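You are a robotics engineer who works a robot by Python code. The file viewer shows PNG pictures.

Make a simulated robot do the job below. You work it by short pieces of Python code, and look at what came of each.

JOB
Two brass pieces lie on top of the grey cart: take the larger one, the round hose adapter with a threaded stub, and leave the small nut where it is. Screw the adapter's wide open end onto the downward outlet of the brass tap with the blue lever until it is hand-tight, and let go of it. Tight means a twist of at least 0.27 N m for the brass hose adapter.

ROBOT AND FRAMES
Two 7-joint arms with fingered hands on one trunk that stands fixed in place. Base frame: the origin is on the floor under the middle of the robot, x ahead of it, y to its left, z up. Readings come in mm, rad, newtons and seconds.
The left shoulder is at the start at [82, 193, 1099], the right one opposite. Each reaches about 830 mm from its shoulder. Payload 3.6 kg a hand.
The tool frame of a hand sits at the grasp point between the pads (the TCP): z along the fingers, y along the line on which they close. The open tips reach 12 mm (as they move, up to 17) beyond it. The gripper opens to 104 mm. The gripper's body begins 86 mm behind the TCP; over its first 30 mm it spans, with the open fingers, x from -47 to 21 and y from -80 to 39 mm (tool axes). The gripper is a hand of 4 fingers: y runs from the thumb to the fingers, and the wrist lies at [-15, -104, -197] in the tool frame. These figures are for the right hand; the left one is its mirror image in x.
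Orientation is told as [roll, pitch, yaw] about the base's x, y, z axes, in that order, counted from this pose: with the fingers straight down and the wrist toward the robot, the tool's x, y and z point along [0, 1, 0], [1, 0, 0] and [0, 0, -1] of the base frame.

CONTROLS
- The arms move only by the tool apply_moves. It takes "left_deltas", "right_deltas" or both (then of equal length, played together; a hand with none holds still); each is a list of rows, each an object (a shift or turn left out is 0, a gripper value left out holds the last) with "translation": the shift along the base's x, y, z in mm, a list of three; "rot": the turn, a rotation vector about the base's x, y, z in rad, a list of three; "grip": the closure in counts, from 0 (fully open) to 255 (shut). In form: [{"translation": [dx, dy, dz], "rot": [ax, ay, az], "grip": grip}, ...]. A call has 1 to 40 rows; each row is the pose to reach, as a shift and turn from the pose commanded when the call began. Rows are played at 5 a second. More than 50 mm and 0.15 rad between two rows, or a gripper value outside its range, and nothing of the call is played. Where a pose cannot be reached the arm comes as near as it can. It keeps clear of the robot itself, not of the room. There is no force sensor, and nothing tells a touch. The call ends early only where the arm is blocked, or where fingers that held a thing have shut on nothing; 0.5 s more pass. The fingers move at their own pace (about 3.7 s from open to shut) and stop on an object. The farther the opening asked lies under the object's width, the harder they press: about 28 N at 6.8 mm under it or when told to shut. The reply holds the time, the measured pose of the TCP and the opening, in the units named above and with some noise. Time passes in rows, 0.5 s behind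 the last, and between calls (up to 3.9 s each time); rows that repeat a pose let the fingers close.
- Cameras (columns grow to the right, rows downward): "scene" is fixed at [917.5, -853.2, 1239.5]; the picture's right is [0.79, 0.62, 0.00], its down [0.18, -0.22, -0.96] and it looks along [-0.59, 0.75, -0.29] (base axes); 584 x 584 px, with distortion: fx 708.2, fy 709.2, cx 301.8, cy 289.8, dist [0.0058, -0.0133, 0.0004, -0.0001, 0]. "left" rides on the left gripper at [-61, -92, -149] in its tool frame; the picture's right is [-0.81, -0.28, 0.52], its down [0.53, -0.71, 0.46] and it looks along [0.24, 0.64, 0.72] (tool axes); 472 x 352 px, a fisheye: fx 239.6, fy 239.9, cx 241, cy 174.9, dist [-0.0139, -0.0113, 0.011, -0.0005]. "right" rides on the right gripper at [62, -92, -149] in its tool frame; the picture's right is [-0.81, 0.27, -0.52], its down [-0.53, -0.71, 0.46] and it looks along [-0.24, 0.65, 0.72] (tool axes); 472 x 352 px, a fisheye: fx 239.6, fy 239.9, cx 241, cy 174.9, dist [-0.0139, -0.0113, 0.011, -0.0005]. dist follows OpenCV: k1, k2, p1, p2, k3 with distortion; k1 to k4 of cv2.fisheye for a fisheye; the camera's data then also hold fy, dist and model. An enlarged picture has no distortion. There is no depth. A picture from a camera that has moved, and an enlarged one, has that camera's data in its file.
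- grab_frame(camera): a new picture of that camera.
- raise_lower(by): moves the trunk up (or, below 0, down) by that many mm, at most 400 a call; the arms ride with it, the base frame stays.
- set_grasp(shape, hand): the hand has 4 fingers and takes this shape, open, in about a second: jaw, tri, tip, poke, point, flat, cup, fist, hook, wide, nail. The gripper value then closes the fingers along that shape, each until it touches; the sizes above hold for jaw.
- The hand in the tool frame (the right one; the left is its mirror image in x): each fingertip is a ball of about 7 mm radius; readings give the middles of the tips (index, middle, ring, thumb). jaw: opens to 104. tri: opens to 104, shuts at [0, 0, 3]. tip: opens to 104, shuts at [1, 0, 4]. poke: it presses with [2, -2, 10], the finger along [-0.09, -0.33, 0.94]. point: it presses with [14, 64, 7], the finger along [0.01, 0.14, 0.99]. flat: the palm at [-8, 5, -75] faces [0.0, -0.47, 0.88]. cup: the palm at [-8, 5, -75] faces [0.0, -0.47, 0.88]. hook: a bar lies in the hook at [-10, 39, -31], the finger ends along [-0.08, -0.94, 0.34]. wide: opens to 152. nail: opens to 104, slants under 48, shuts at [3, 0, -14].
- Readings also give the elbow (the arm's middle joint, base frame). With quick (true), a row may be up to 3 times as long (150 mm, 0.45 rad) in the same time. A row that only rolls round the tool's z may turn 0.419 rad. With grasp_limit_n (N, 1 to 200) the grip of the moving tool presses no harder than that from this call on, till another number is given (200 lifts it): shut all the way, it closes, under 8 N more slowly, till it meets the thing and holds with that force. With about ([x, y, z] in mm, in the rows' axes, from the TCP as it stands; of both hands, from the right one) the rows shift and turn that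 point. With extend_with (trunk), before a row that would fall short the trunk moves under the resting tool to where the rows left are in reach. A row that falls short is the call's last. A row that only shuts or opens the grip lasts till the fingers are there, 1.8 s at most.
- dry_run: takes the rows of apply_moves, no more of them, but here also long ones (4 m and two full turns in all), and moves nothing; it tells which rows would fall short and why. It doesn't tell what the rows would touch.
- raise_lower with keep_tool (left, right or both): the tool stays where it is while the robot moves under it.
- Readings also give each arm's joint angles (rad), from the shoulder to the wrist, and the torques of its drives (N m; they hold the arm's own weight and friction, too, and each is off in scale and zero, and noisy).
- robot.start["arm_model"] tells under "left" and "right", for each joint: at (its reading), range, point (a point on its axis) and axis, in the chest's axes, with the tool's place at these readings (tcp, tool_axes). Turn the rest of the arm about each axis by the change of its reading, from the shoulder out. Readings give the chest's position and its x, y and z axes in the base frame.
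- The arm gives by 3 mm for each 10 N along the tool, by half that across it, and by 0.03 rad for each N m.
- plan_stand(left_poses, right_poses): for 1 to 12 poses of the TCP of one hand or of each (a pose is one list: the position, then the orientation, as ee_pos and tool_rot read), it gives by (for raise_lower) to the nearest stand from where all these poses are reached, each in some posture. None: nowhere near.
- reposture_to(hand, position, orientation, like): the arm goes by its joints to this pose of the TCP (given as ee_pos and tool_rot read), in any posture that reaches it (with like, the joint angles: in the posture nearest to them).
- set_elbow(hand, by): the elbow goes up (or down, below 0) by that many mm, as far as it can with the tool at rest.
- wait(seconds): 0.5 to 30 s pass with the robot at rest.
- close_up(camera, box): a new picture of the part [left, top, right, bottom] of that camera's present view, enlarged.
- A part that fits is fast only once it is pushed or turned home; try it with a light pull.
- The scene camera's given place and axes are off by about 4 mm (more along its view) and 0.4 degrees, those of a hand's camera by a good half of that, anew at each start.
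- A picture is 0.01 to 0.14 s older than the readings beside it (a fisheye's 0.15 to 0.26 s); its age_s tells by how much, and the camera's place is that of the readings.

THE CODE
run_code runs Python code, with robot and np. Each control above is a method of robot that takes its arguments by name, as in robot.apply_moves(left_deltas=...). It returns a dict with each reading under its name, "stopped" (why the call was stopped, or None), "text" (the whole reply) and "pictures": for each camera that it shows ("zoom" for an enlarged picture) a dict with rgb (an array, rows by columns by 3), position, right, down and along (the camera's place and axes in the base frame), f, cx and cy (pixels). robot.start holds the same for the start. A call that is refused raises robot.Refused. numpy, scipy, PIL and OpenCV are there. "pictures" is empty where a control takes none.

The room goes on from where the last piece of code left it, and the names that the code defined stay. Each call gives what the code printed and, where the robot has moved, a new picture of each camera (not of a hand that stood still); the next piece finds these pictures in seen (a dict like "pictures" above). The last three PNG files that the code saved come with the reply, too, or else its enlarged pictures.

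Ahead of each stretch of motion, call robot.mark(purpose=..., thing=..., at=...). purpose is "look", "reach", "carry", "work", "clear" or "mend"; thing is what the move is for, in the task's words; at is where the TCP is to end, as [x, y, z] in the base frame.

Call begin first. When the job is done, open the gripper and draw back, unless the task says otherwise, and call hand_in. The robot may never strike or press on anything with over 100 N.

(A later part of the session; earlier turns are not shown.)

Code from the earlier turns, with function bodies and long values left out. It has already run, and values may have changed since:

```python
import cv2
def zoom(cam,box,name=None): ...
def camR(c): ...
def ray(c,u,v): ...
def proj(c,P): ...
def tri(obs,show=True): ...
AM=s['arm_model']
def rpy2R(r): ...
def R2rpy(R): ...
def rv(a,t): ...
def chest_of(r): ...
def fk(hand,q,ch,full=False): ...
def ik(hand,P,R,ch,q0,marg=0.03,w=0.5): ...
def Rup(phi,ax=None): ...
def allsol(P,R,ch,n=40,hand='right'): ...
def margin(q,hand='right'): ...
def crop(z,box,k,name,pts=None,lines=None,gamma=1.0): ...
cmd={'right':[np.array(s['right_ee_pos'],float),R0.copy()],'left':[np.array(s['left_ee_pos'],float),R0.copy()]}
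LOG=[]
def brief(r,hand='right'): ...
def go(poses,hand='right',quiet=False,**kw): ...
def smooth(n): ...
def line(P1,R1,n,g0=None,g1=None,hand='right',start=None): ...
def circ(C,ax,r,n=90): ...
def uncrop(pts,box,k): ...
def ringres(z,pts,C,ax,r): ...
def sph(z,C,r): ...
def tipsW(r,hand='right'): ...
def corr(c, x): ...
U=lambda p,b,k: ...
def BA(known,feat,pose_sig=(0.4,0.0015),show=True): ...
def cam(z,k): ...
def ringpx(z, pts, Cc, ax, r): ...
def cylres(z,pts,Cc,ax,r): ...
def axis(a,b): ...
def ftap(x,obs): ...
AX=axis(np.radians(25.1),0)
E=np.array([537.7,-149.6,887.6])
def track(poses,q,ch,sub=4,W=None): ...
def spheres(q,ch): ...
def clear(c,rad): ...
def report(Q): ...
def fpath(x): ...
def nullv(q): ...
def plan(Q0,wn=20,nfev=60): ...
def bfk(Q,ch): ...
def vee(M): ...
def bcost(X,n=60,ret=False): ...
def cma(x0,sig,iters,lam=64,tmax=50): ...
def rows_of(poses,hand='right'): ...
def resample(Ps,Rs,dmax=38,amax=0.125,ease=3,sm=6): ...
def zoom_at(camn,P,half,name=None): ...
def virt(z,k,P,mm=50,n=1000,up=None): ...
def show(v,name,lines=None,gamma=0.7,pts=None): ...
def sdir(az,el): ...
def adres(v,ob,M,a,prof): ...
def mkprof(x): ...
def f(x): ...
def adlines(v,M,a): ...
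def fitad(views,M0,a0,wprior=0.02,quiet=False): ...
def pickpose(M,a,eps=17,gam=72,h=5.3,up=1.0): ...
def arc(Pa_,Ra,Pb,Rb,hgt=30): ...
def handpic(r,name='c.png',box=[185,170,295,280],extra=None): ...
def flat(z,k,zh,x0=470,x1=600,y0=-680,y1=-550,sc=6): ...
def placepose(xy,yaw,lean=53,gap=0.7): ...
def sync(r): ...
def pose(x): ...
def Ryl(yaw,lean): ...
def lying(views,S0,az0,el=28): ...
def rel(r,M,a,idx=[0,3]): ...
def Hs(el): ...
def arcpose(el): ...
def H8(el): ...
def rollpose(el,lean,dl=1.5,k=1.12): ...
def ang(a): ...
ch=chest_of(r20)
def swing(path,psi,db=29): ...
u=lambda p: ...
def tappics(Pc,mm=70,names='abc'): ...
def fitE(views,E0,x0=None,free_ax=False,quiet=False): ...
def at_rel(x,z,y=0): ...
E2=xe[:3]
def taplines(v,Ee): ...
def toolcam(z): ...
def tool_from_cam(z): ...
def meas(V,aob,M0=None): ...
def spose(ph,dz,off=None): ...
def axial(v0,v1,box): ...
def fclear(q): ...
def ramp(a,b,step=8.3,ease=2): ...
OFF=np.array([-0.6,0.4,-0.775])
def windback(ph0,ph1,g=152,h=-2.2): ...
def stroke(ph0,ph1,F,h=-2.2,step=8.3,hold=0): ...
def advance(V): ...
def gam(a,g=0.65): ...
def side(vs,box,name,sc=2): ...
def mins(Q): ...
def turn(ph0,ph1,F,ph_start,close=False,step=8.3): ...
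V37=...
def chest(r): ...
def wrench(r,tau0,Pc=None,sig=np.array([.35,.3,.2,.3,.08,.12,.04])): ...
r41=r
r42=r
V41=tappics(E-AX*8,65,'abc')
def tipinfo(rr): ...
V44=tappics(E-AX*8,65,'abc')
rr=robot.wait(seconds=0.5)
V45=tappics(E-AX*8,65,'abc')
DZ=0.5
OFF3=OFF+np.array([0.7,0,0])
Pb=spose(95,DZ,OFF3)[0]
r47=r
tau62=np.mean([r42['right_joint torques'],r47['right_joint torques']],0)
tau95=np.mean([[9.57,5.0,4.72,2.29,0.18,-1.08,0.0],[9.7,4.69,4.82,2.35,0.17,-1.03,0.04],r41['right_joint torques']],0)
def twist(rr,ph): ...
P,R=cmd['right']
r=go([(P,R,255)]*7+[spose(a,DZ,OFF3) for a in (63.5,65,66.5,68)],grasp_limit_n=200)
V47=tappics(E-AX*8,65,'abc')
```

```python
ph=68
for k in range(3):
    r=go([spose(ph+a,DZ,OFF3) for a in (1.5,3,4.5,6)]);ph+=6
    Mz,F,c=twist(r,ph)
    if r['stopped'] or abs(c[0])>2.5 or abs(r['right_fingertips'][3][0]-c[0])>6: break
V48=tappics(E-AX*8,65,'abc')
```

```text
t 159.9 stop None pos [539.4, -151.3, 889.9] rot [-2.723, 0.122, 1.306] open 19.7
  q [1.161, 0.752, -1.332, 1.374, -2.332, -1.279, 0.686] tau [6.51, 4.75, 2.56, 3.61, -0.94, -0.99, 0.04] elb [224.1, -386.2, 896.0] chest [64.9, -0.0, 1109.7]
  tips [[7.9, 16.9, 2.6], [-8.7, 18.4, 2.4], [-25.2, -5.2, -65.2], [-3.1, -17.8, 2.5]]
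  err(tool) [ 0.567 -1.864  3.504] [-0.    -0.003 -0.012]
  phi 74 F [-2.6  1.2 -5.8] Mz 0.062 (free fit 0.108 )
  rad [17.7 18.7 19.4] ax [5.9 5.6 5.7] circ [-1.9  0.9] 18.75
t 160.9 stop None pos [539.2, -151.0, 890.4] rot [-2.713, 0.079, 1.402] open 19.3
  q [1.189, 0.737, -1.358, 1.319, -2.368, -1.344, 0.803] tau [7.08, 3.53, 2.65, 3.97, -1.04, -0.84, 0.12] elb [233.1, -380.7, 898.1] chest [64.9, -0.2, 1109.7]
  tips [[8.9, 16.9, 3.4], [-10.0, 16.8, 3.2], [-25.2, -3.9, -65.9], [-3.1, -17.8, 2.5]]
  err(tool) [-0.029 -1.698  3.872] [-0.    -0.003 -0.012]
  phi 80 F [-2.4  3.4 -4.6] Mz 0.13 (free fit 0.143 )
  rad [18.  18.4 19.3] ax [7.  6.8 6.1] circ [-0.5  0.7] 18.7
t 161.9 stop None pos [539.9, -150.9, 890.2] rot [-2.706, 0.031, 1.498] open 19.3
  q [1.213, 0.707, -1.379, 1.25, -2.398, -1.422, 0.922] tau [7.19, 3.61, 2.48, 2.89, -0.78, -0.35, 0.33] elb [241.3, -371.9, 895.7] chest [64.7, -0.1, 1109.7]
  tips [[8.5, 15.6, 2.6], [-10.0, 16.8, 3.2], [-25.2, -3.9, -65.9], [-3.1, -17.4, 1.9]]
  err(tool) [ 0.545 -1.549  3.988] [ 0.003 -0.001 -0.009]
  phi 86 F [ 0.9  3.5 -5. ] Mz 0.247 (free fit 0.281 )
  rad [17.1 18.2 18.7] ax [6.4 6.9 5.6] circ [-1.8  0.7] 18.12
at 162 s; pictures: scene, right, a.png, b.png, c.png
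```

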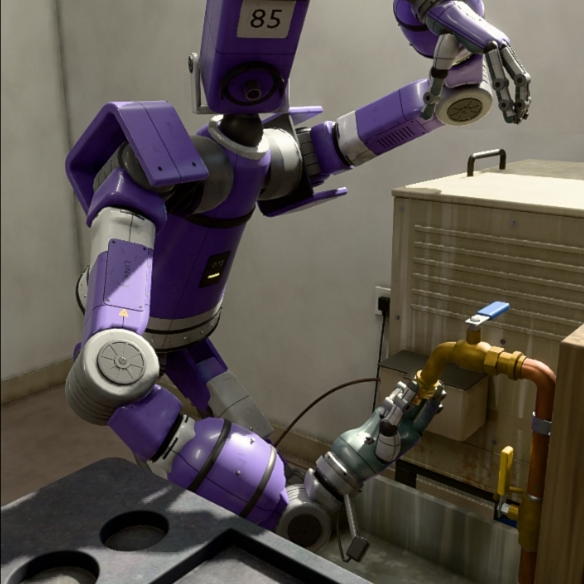

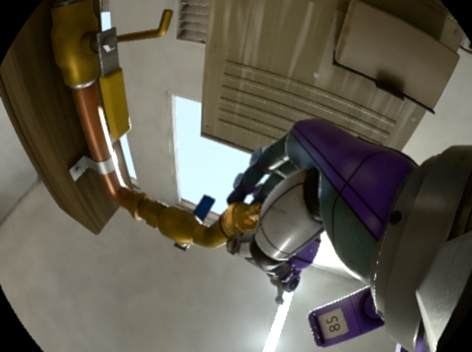

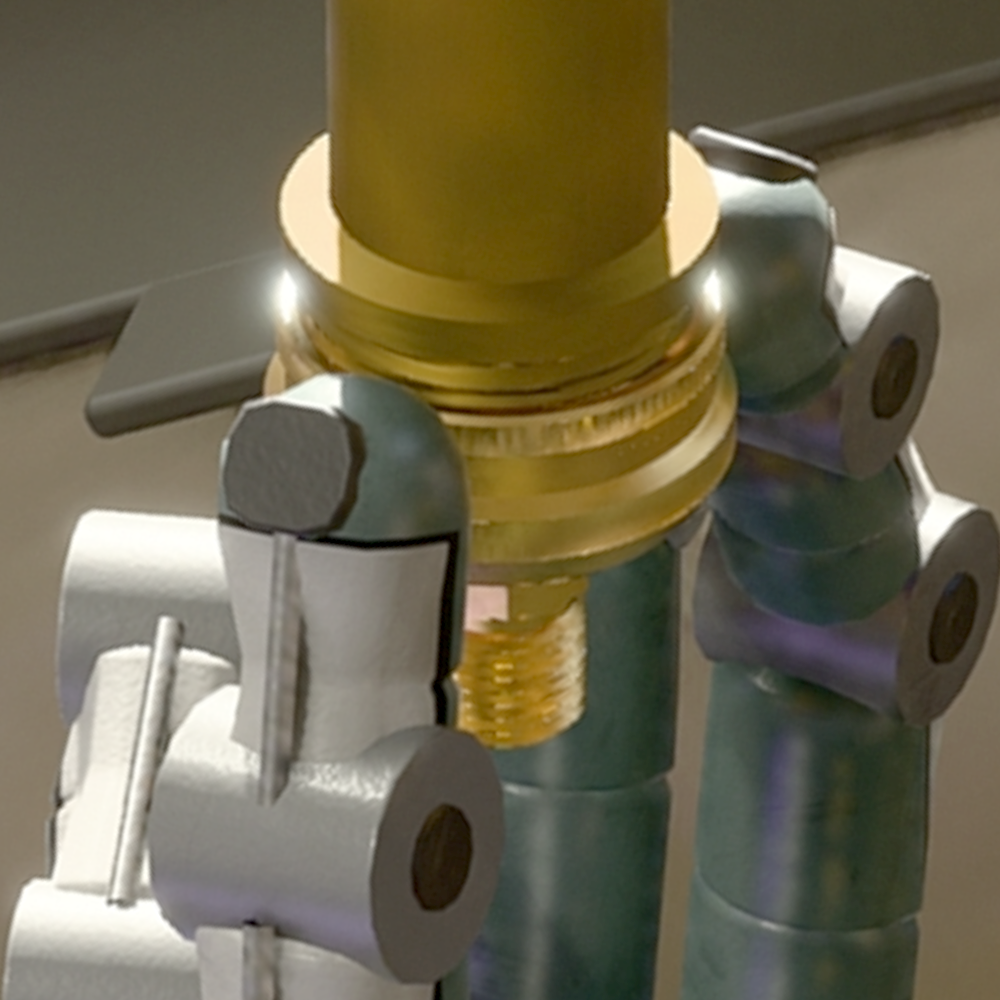

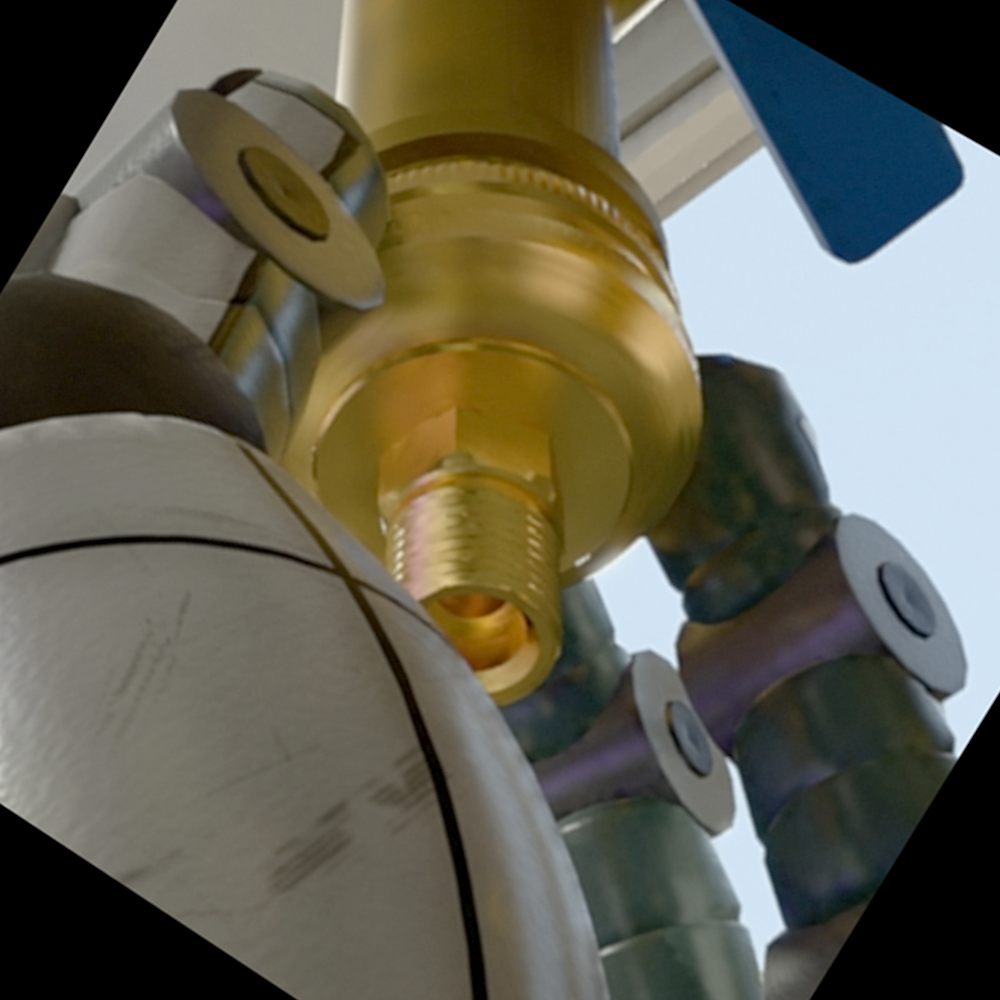

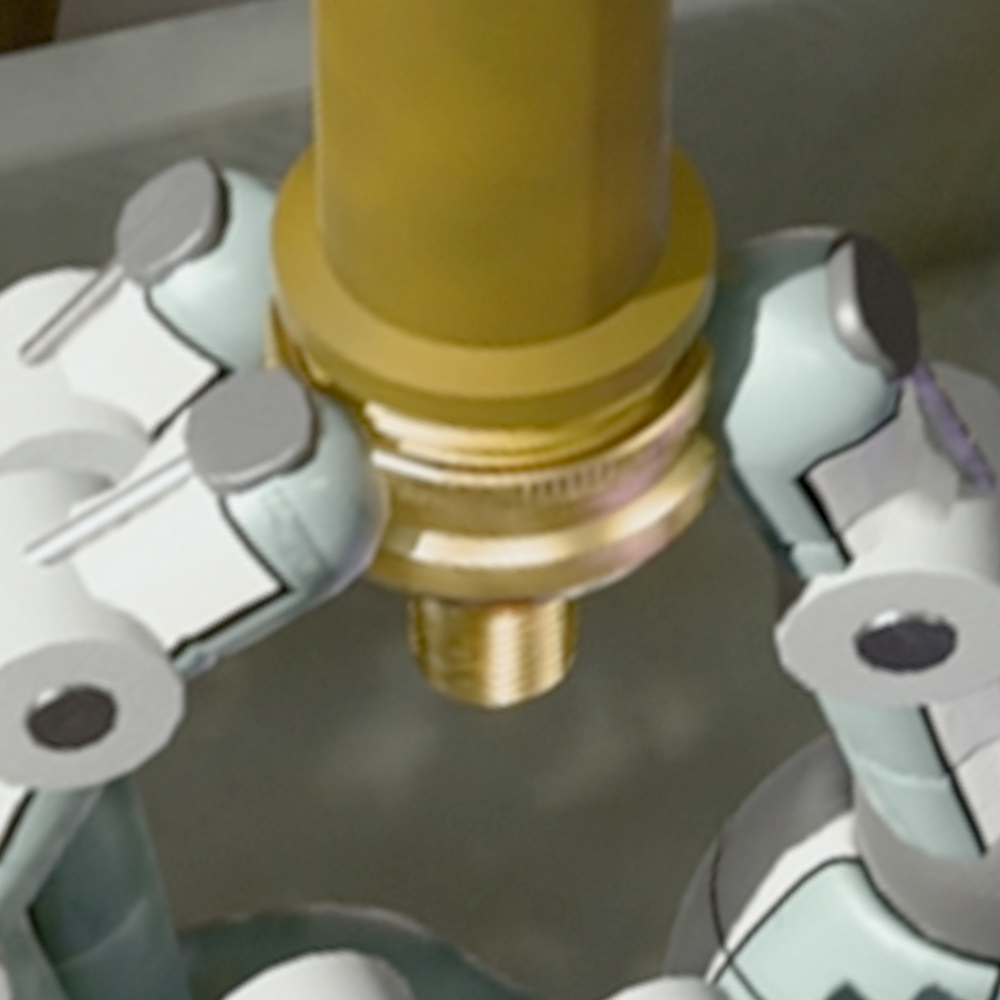

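```python
VV=[V48]
for k in range(3):
    r=go([spose(ph+a,DZ,OFF3) for a in (1,2,3,4)]);ph+=4
    Mz,F,c=twist(r,ph);VV.append(tappics(E-AX*8,65,'abc'))
    if r['stopped'] or abs(c[0])>3.5 or abs(r['right_fingertips'][3][0]-c[0])>6: break
side([v[0] for v in VV],(200,330,760,770),'a.png',sc=0.88)
side([v[0] for v in VV],(440,400,680,760),'c.png',sc=2)
```

```text
t 162.9 stop None pos [539.7, -151.0, 890.3] rot [-2.706, 0.005, 1.555] open 19.6
  q [1.229, 0.689, -1.391, 1.21, -2.414, -1.468, 0.99] tau [7.6, 3.68, 2.64, 2.64, -0.61, -0.38, 0.39] elb [243.4, -368.2, 895.9] chest [64.4, -0.1, 1109.7]
  tips [[8.5, 15.6, 2.6], [-10.0, 16.8, 3.2], [-25.2, -3.9, -65.9], [-3.5, -18.5, 1.9]]
  err(tool) [ 0.24  -1.691  3.994] [ 0.002 -0.002 -0.016]
  phi 90 F [ 1.5  2.9 -4.5] Mz 0.308 (free fit 0.336 )
  rad [16.8 18.3 20. ] ax [6.4 6.9 5.6] circ [-1.8  0.1] 18.64
t 164.2 stop None pos [542.8, -145.8, 889.5] rot [-2.701, -0.03, 1.632] open 15.4
  q [1.248, 0.654, -1.405, 1.15, -2.431, -1.525, 1.077] tau [5.99, 11.11, 3.5, 0.62, 0.42, -4.12, -0.25] elb [252.4, -361.6, 894.7] chest [65.6, 0.9, 1109.8]
  tips [[8.5, 11.3, 2.0], [-9.2, 14.5, 1.8], [-25.2, -3.9, -65.9], [15.0, 5.3, -6.1]]
  err(tool) [3.651 3.256 4.584] [ 0.001  0.003 -0.002]
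  phi 94 F [-11.6 -13.9  -9.5] Mz 0.337 (free fit 0.34 )
  rad [19.3 19.  20.8] ax [ 6.3  6.2 -1.8] circ [-4.3 -9.1] 24.12
at 164 s; pictures: scene, right, b.png, a.png, c.png
```

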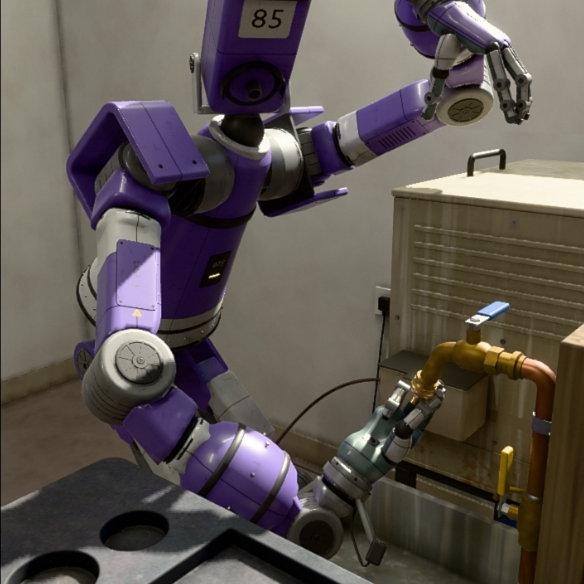

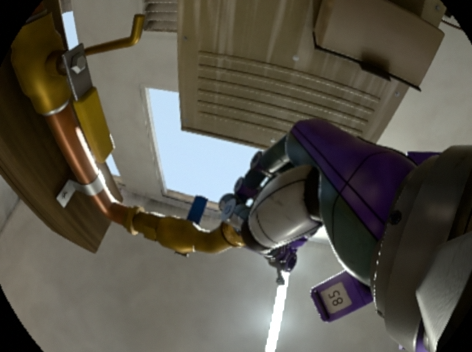

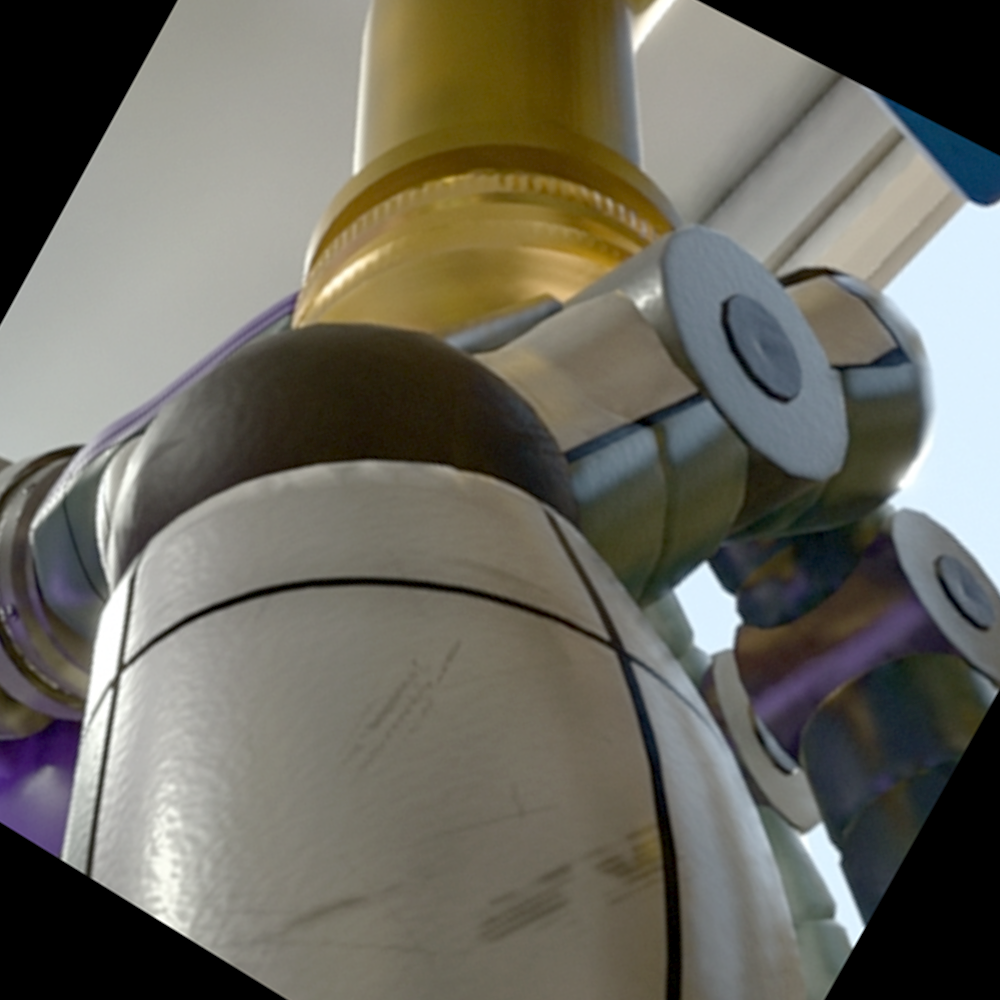

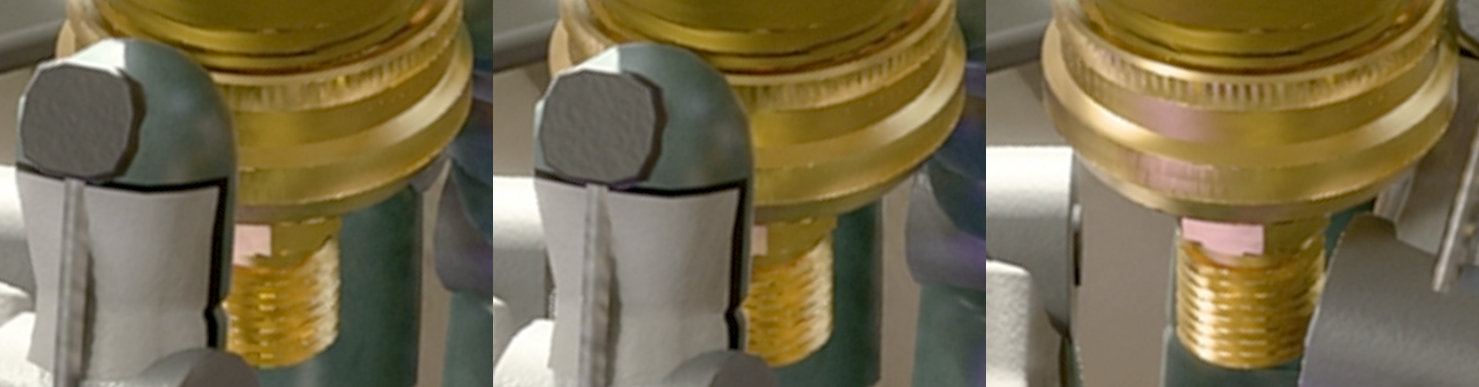

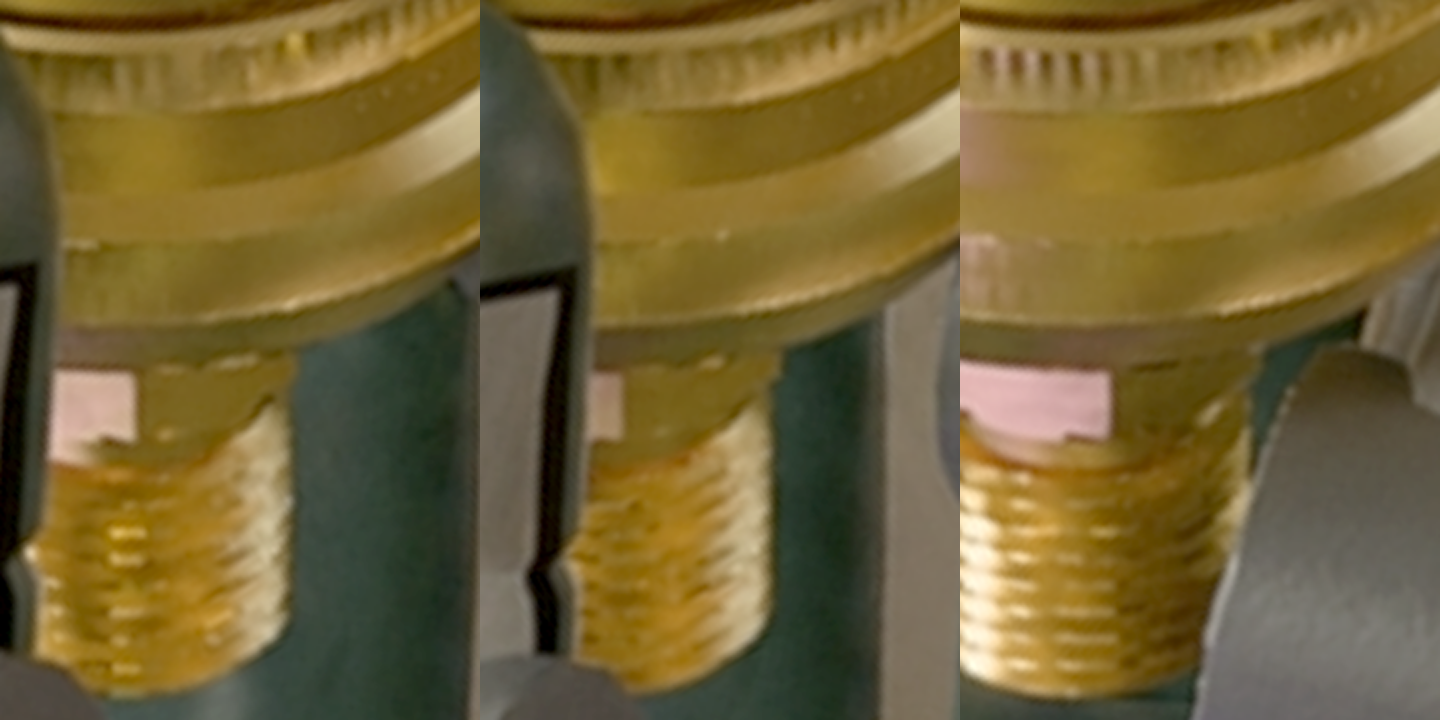

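```python
TL=np.array([l[0]['left_joint torques'] for l in LOG]);print('noise (left arm at rest)',np.diff(TL,axis=0).std(0)/np.sqrt(2))
# gravity + friction model from free-air / light-pinch readings
def chs(rr): return (np.array(rr['chest position']),np.array(rr['chest axes']).T)
print(np.abs(chs(LOG[-1][0])[1]-ch[1]).max())
def links(q,c):
    m=AM['right'];R=np.eye(3);t=np.zeros(3);out=[];pts=[];axs=[]
    for i in range(7):
        p=np.array(m['point'][i]);a=np.array(m['axis'][i]);pts.append(c[1]@(R@p+t));axs.append(c[1]@R@a)
        Ri=rv(a,q[i]-m['at'][i]);t=R@(p-Ri@p)+t;R=R@Ri;out.append(c[1]@R)
    return out,np.array(pts),np.array(axs)
def regr(i):
    rr=LOG[i][0];q=np.array(rr['right_joint angles']);dq=q-np.array(LOG[i-1][0]['right_joint angles']) if i else np.zeros(7)
    Rs,pts,axs=links(q,chs(rr));Y=np.zeros((7,21+14))
    for j in range(7):
        for k in range(j,7): Y[j,3*k:3*k+3]=np.cross([0,0,9.81],axs[j])@Rs[k]
        Y[j,21+j]=1;Y[j,28+j]=np.tanh(dq[j]/0.01)
    return Y,np.array(rr['right_joint torques'])
free=[0,1,3,4,5,7,9,12,17,18,19,20,27,28,29,30,31,33,35,36,39,41,42,47]
sg=np.array([.3,.3,.2,.3,.08,.1,.03])
Y=np.vstack([regr(i)[0]/sg[:,None] for i in free]);b=np.concatenate([regr(i)[1]/sg for i in free])
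th=np.linalg.solve(Y.T@Y+np.eye(35)*0.5,Y.T@b)
print('res',((b-Y@th).reshape(-1,7)*sg).std(0),'zero',th[21:28],'fric',th[28:])
for i in [32,34,37,38,40,44]+list(range(48,len(LOG))):
    Yi,ti=regr(i);t0=Yi@th;rr=LOG[i][0];w,s,res,J=wrench(rr,t0)
    c=rpy2R(rr['right_tool_rot']).T@(E2-np.array(rr['right_ee_pos']))
    Mz=(ti[6]-t0[6]-J[6,:3]@w[:3]-J[6,4]*0.002*w[0])/J[6,5]-(c[0]*w[1]-c[1]*w[0])/1000
    print(i,rr['time'],w.round(2),'Mz',round(Mz,3),'base7',round(t0[6],3))
```

```text
noise (left arm at rest) [0.182 0.264 0.134 0.174 0.024 0.024 0.021]
0.0014999999999999458
res [0.319 0.479 0.165 0.345 0.09  0.094 0.031] zero [-6.562 -0.074  0.171 -0.139 -0.071 -0.059  0.03 ] fric [-0.099  0.059 -0.033  0.001  0.042  0.038 -0.004]
32 107.0 [-1.54 -0.07 -1.47  0.14 -0.03  0.04] Mz 0.007 base7 0.018
34 119.5 [-4.84  0.43 -3.63  0.16 -0.07  0.09] Mz 0.038 base7 0.018
37 132.2 [-2.1   0.99 -2.97  0.   -0.16  0.17] Mz 0.05 base7 -0.022
38 135.3 [-12.77  -0.55  -3.05   0.06  -0.08   0.26] Mz 0.212 base7 0.018
40 142.9 [ 27.27 -13.05  -5.07   0.25  -0.1   -0.31] Mz -0.456 base7 0.018
44 148.9 [ 5.48  1.25 -2.12  0.14 -0.06  0.05] Mz -0.008 base7 0.018
48 158.8 [-2.34  1.39 -5.88 -0.1   0.09 -0.04] Mz 0.017 base7 0.008
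49 159.9 [-2.53  1.54 -5.88  0.03 -0.05  0.11] Mz 0.061 base7 0.01
50 160.9 [-2.19  3.95 -4.74  0.11 -0.02  0.14] Mz 0.119 base7 0.012
51 161.9 [ 1.12  3.84 -5.24  0.01 -0.07  0.29] Mz 0.23 base7 0.015
52 162.9 [ 1.75  3.16 -4.86 -0.   -0.07  0.35] Mz 0.289 base7 0.016
53 164.2 [-11.35 -13.92 -10.    -0.12  -0.12   0.35] Mz 0.269 base7 0.018
at 164 s; pictures: none, as the robot has not moved
```

```python
def twist2(i=-1):
    i=i%len(LOG);Yi,ti=regr(i);t0=Yi@th;rr=LOG[i][0];w,s,res,J=wrench(rr,t0)
    T=np.array(rr['right_fingertips']);p=T[[0,1,3],:2];sol=np.linalg.solve(np.c_[2*p,np.ones(3)],(p**2).sum(1));c=sol[:2]
    Mz=(ti[6]-t0[6]-J[6,:3]@w[:3]-J[6,4]*0.002*w[0])/J[6,5]-(c[0]*w[1]-c[1]*w[0])/1000
    print('t',rr['time'],'F',w[:3].round(1),'Mz',round(Mz,3),'fit',round(w[5],3),'c',c.round(1),'R',round(np.sqrt(sol[2]+c@c),1),'tipx',T[[0,1,3],0],'S',round(Mz/0.0135+w[0],1))
    return Mz,w[:3],c
robot.mark(purpose='reach',thing='brass hose adapter',at=[float(x) for x in spose(52,-0.5,OFF3)[0]])
P,R=cmd['right']
A=ramp(94,52)
r=go([(P,R,160)]+[spose(a,0.5-s,OFF3) for a,s in zip(A,smooth(len(A)))]);free.append(len(LOG)-1)
V50=tappics(E-AX*8,65,'abc')
robot.mark(purpose='work',thing='brass hose adapter',at=[float(x) for x in spose(90,1.0,OFF3)[0]])
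P,R=cmd['right'];n=14;ph=73;sx=-1.5;DZ=0.5
r=go([(P,R,255)]*6+[spose(52+(ph-52)*k/n,-0.5+k/n,OFF3+[sx*k/n,0,0]) for k in range(1,n+1)],grasp_limit_n=200)
Mz,F,c=twist2()
V51=tappics(E-AX*8,65,'abc')
side([V48[0],VV[-1][0],V50[0],V51[0]],(440,400,680,760),'c.png',sc=2)
```

```text
t 167.8 stop None pos [537.5, -149.7, 886.0] rot [-2.794, 0.263, 0.952] open 40.4
  q [1.042, 0.771, -1.227, 1.543, -2.152, -1.089, 0.201] tau [7.79, 5.5, 5.74, 4.77, -0.2, -1.22, -0.01] elb [200.1, -391.2, 887.3] chest [65.4, 0.5, 1109.6]
  tips [[8.7, 26.6, 3.9], [-8.7, 26.9, 4.5], [-24.8, -6.5, -56.4], [-0.5, -28.2, 3.0]]
  err(tool) [ 0.03  -0.287  0.167] [ 0.002 -0.005 -0.002]
t 172.9 stop None pos [537.6, -150.9, 889.9] rot [-2.726, 0.13, 1.288] open 17.5
  q [1.159, 0.761, -1.337, 1.393, -2.316, -1.265, 0.654] tau [6.64, 5.41, 2.82, 4.56, -0.78, -1.17, 0.15] elb [220.3, -387.8, 896.4] chest [65.9, 0.5, 1109.6]
  tips [[11.5, 16.1, 4.2], [-8.4, 16.7, 3.8], [-25.2, -4.2, -66.2], [-4.1, -18.0, 2.0]]
  err(tool) [ 0.417 -1.946  2.741] [-0.    -0.004 -0.014]
t 172.9 F [-3.2  0.3 -5.1] Mz 0.26 fit 0.193 c [1.1 0.3] R 19.0 tipx [11.5 -8.4 -4.1] S 16.0
at 173 s; pictures: scene, right, a.png, b.png, c.png
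```

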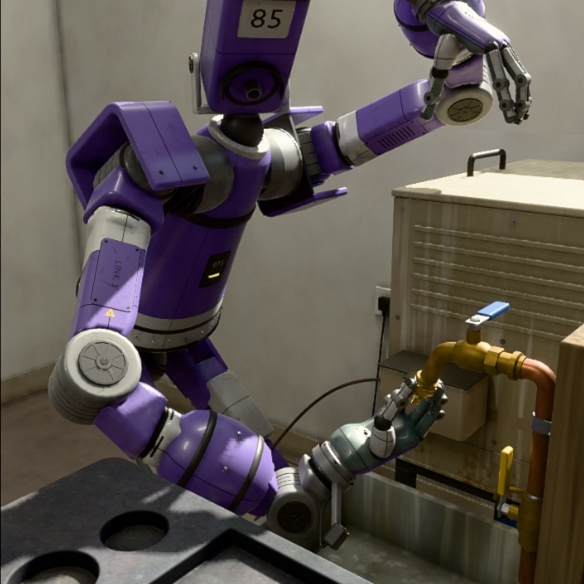

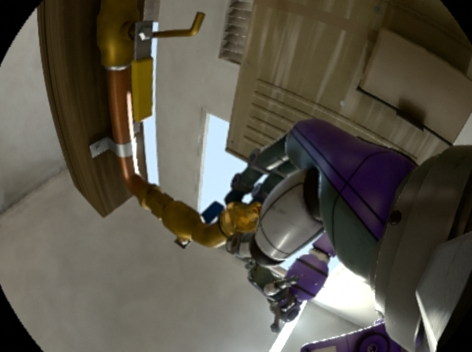

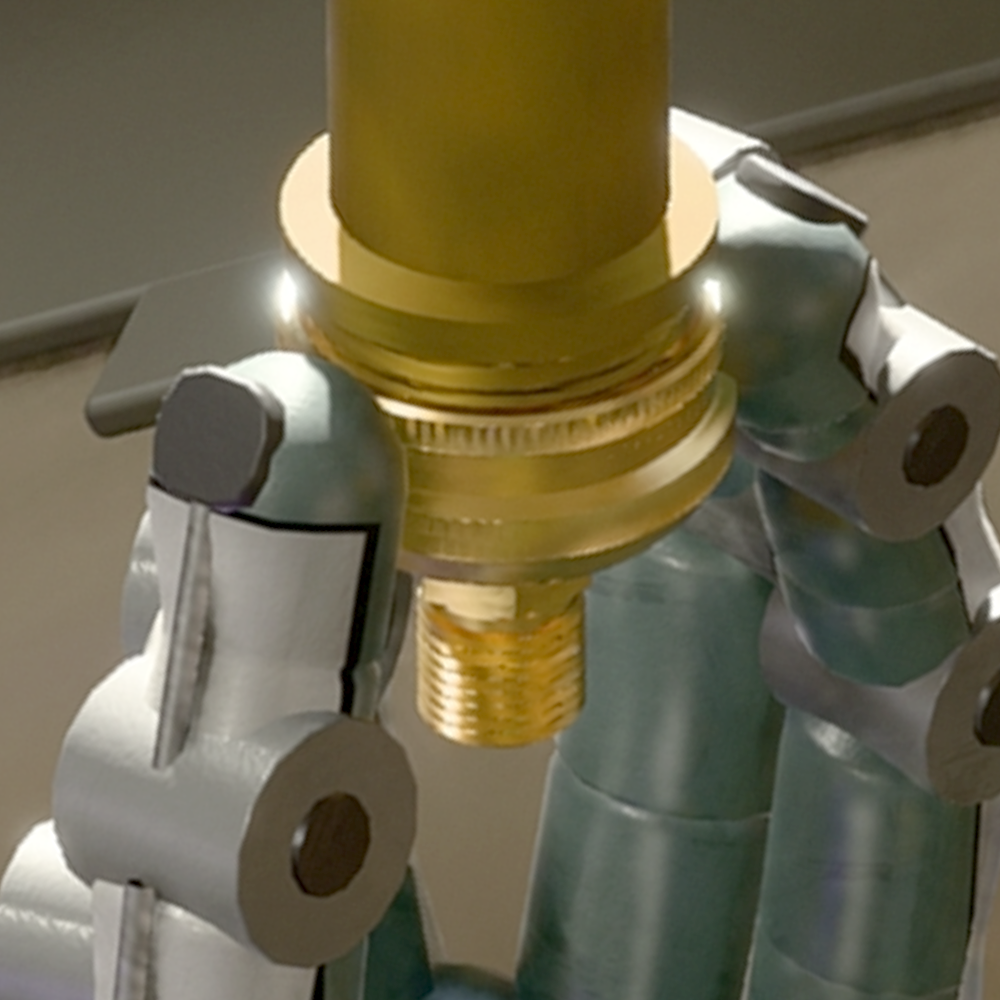

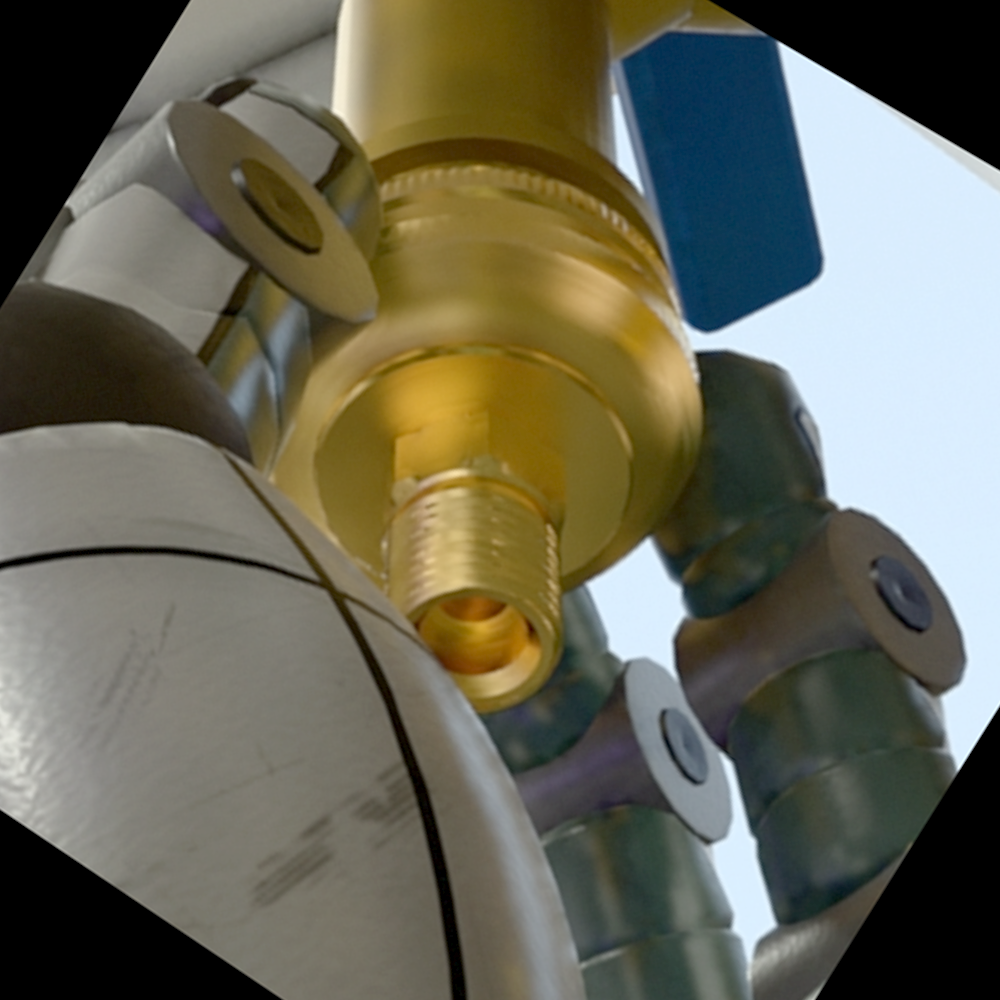

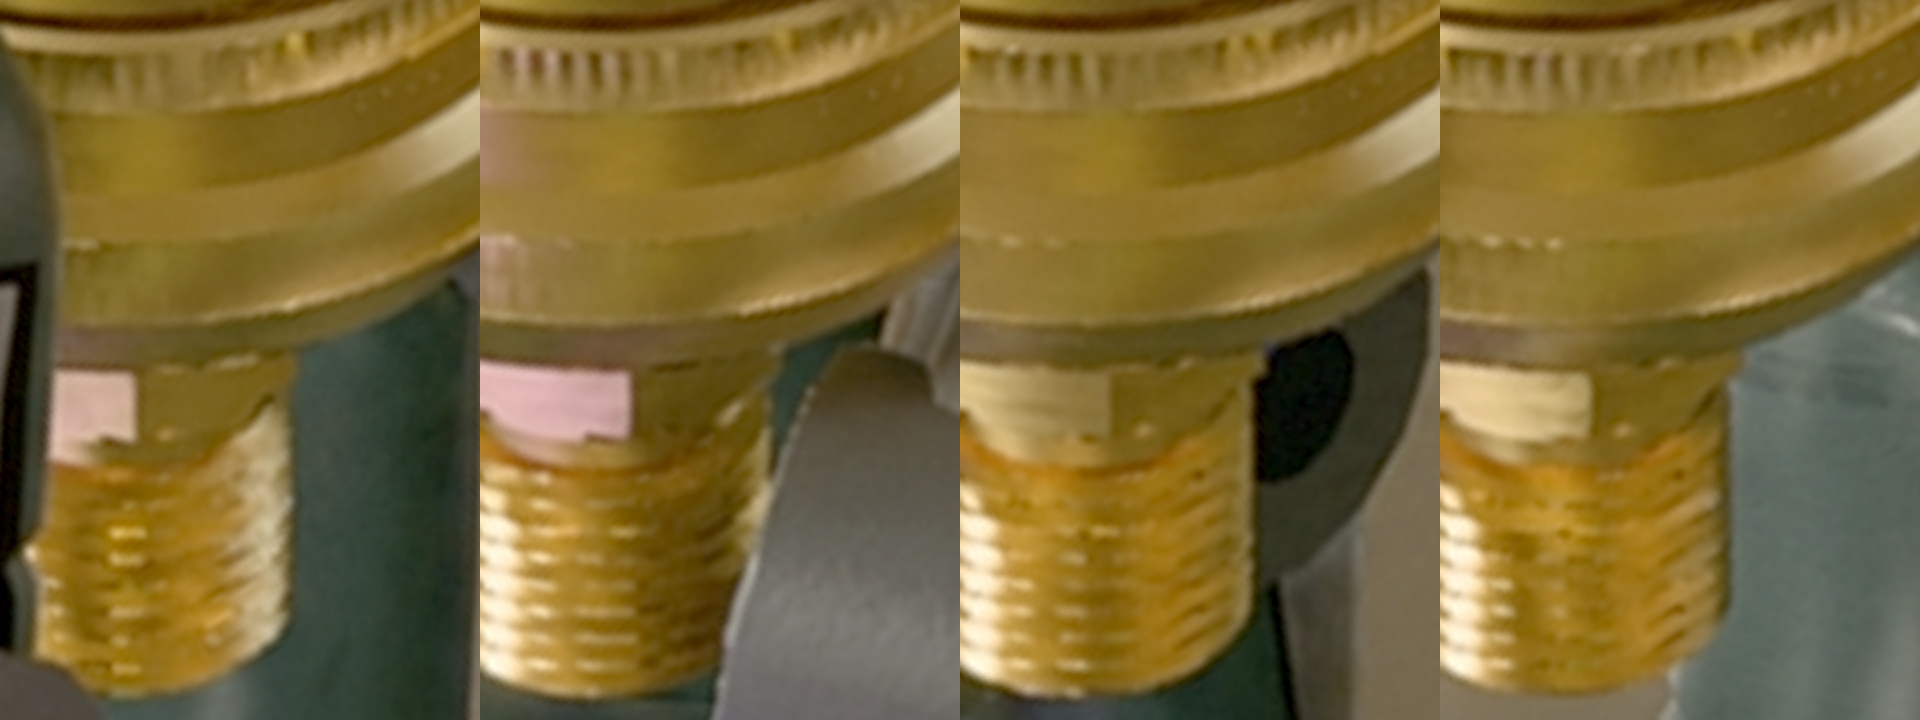

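```python
def hexang(V):
    g=V[0]['rgb'][590:612].astype(float).sum(2).mean(0);g=cv2.GaussianBlur(g[None],(0,0),1.5)[0];d=-np.gradient(g)
    i=500+d[500:560].argmax();x=i+0.5*(d[i-1]-d[i+1])/(d[i-1]-2*d[i]+d[i+1]);return round(np.degrees(np.arcsin((x-500.5)/93)),1)
print([hexang(v) for v in (V37,V41,V47,V48,VV[1],VV[2],V50,V51)])
def step(dph,dx,n=3):
    global ph,sx
    r=go([spose(ph+dph*k/n,DZ,OFF3+[sx+dx*k/n,0,0]) for k in range(1,n+1)],quiet=True);ph+=dph;sx+=dx
    out=twist2();V=tappics(E-AX*8,65,'abc');VS.append(V);print('   phi',ph,'sx',round(sx,1),'hex',hexang(V))
    return (r,)+out
VS=[V51]
for k in range(4):
    S=Mz/0.0135+F[0]
    r,Mz,F,c=step(2.5 if S<19 else 1.0,-0.7)
    if r['stopped'] or abs(c[0])>3.5 or not -7<r['right_fingertips'][3][0]<1 or Mz>0.42: break
```

```text
[np.float64(3.6), np.float64(3.7), np.float64(3.8), np.float64(3.8), np.float64(6.1), np.float64(8.5), np.float64(8.6), np.float64(8.7)]
t 174.0 F [ 3.6  1.2 -5.4] Mz 0.167 fit 0.22 c [4.  0.5] R 19.0 tipx [10.2 -9.6 -1.8] S 16.0
   phi 75.5 sx -2.2 hex 8.6
at 174 s; pictures: scene, a.png, b.png, c.png
```

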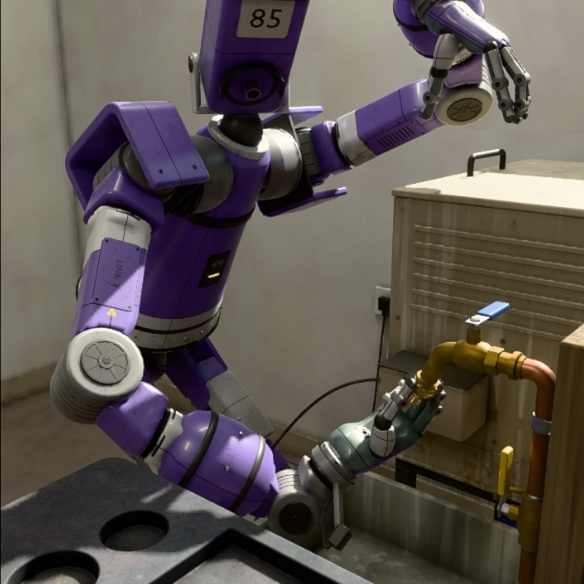

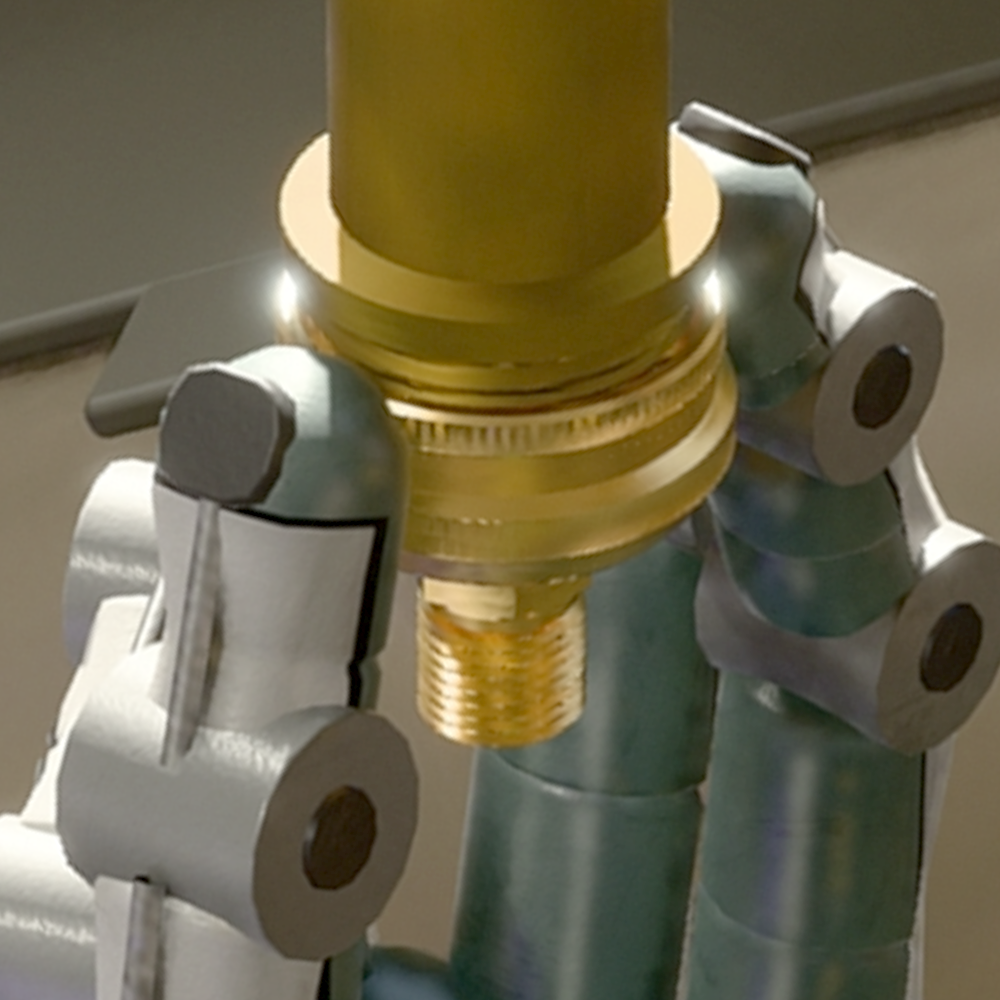

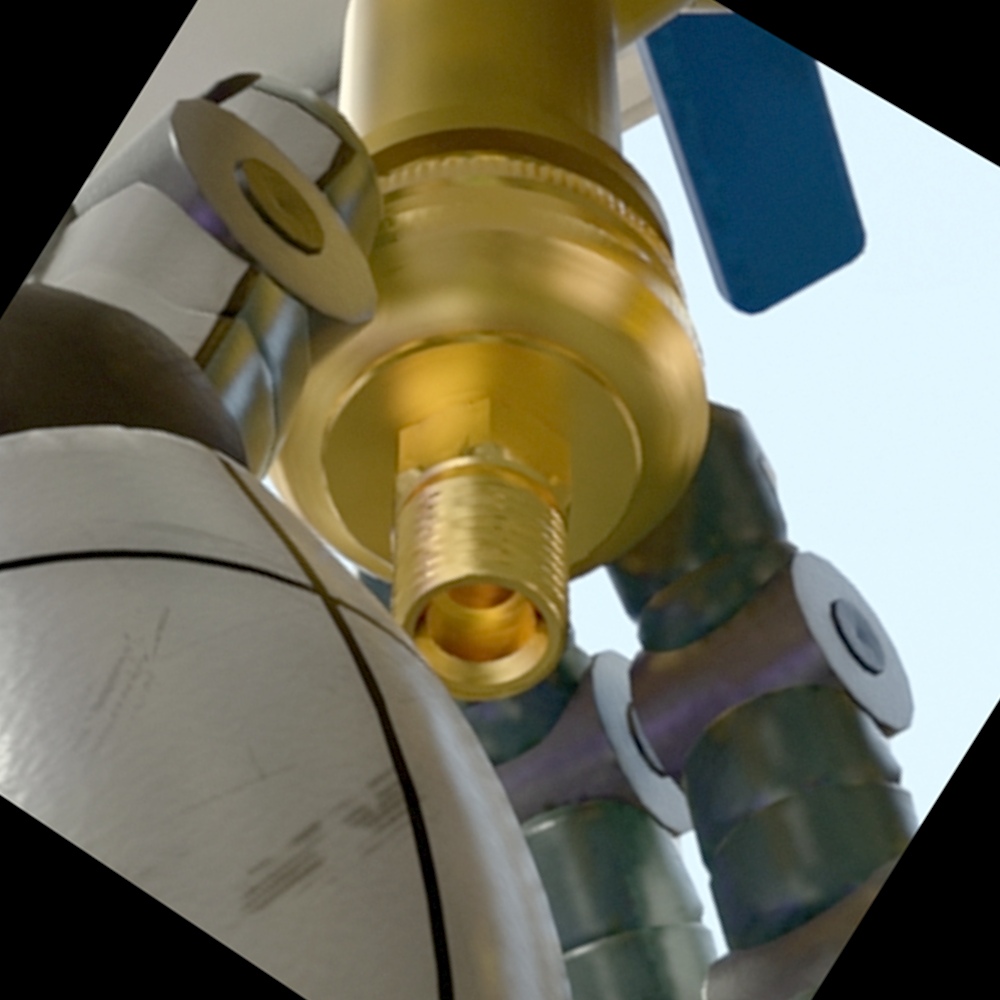

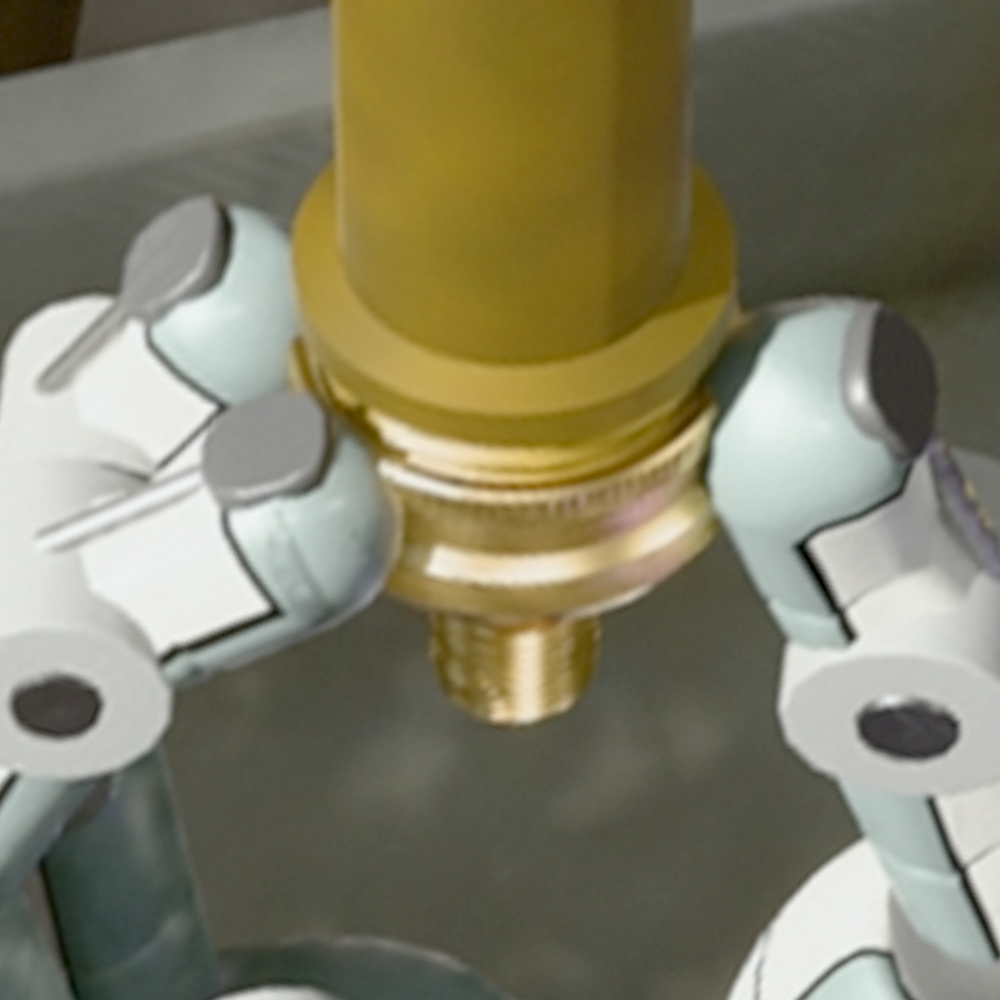

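```python
from scipy.optimize import fsolve
def util(rr,Mz,Fx,c,Fy=28):
    T=np.array(rr['right_fingertips'])[:,:2]-c;al=np.array([np.arctan2(T[0,0],T[0,1]),np.arctan2(T[1,0],T[1,1]),np.arctan2(-T[3,0],-T[3,1])]);Fs=np.array([.5,.5,1])*Fy
    def eq(x):
        m=np.array([x[0],x[0],x[1]]);N=Fs/(np.cos(al)-m*np.sin(al))
        return [(m*N).sum()-Mz/0.0135,(np.array([-1,-1,1])*N*(np.sin(al)+m*np.cos(al))).sum()-Fx]
    x=fsolve(eq,[.2,.2]);print('   angles',np.degrees(al).round(),'friction used fingers/thumb',x.round(2));return x
for i in (50,51,52,-2,-1):
    Mz,F,c=twist2(i);u=util(LOG[i][0],Mz,F[0],c)
for k in range(5):
    dx=float(np.clip((u[0]-u[1])*7,-0.7,2.0))
    r,Mz,F,c=step(3.0 if max(u)<0.38 or dx>1 else 2.0,dx);u=util(r,Mz,F[0],c)
    if r['stopped'] or not -3<c[0]<5.5 or not -8<r['right_fingertips'][3][0]<1.5 or Mz>0.42: break
```

```text
t 160.9 F [-2.2  4.  -4.7] Mz 0.122 fit 0.141 c [-0.5  0.7] R 18.7 tipx [  8.9 -10.   -3.1] S 6.8
   angles [ 30. -31.   8.] friction used fingers/thumb [0.22 0.07]
t 161.9 F [ 1.1  3.8 -5.2] Mz 0.234 fit 0.285 c [-1.8  0.7] R 18.1 tipx [  8.5 -10.   -3.1] S 18.4
   angles [ 34. -27.   4.] friction used fingers/thumb [0.21 0.35]
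t 162.9 F [ 1.8  3.2 -4.9] Mz 0.291 fit 0.345 c [-1.8  0.1] R 18.6 tipx [  8.5 -10.   -3.5] S 23.3
   angles [ 34. -26.   5.] friction used fingers/thumb [0.27 0.42]
t 172.9 F [-3.2  0.3 -5.1] Mz 0.26 fit 0.193 c [1.1 0.3] R 19.0 tipx [11.5 -8.4 -4.1] S 16.0
   angles [ 33. -30.  16.] friction used fingers/thumb [0.38 0.19]
t 174.0 F [ 3.6  1.2 -5.4] Mz 0.167 fit 0.22 c [4.  0.5] R 19.0 tipx [10.2 -9.6 -1.8] S 16.0
   angles [ 19. -46.  18.] friction used fingers/thumb [0.39 0.  ]
t 175.1 F [10.2  3.2 -6.2] Mz 0.054 fit 0.187 c [ 2.1 -0.2] R 19.0 tipx [ 7.  -9.7  2.4] S 14.2
   phi 78.5 sx -0.2 hex 8.8
   angles [ 15. -39.  -1.] friction used fingers/thumb [0.01 0.13]
at 175 s; pictures: scene, a.png, b.png, c.png
```

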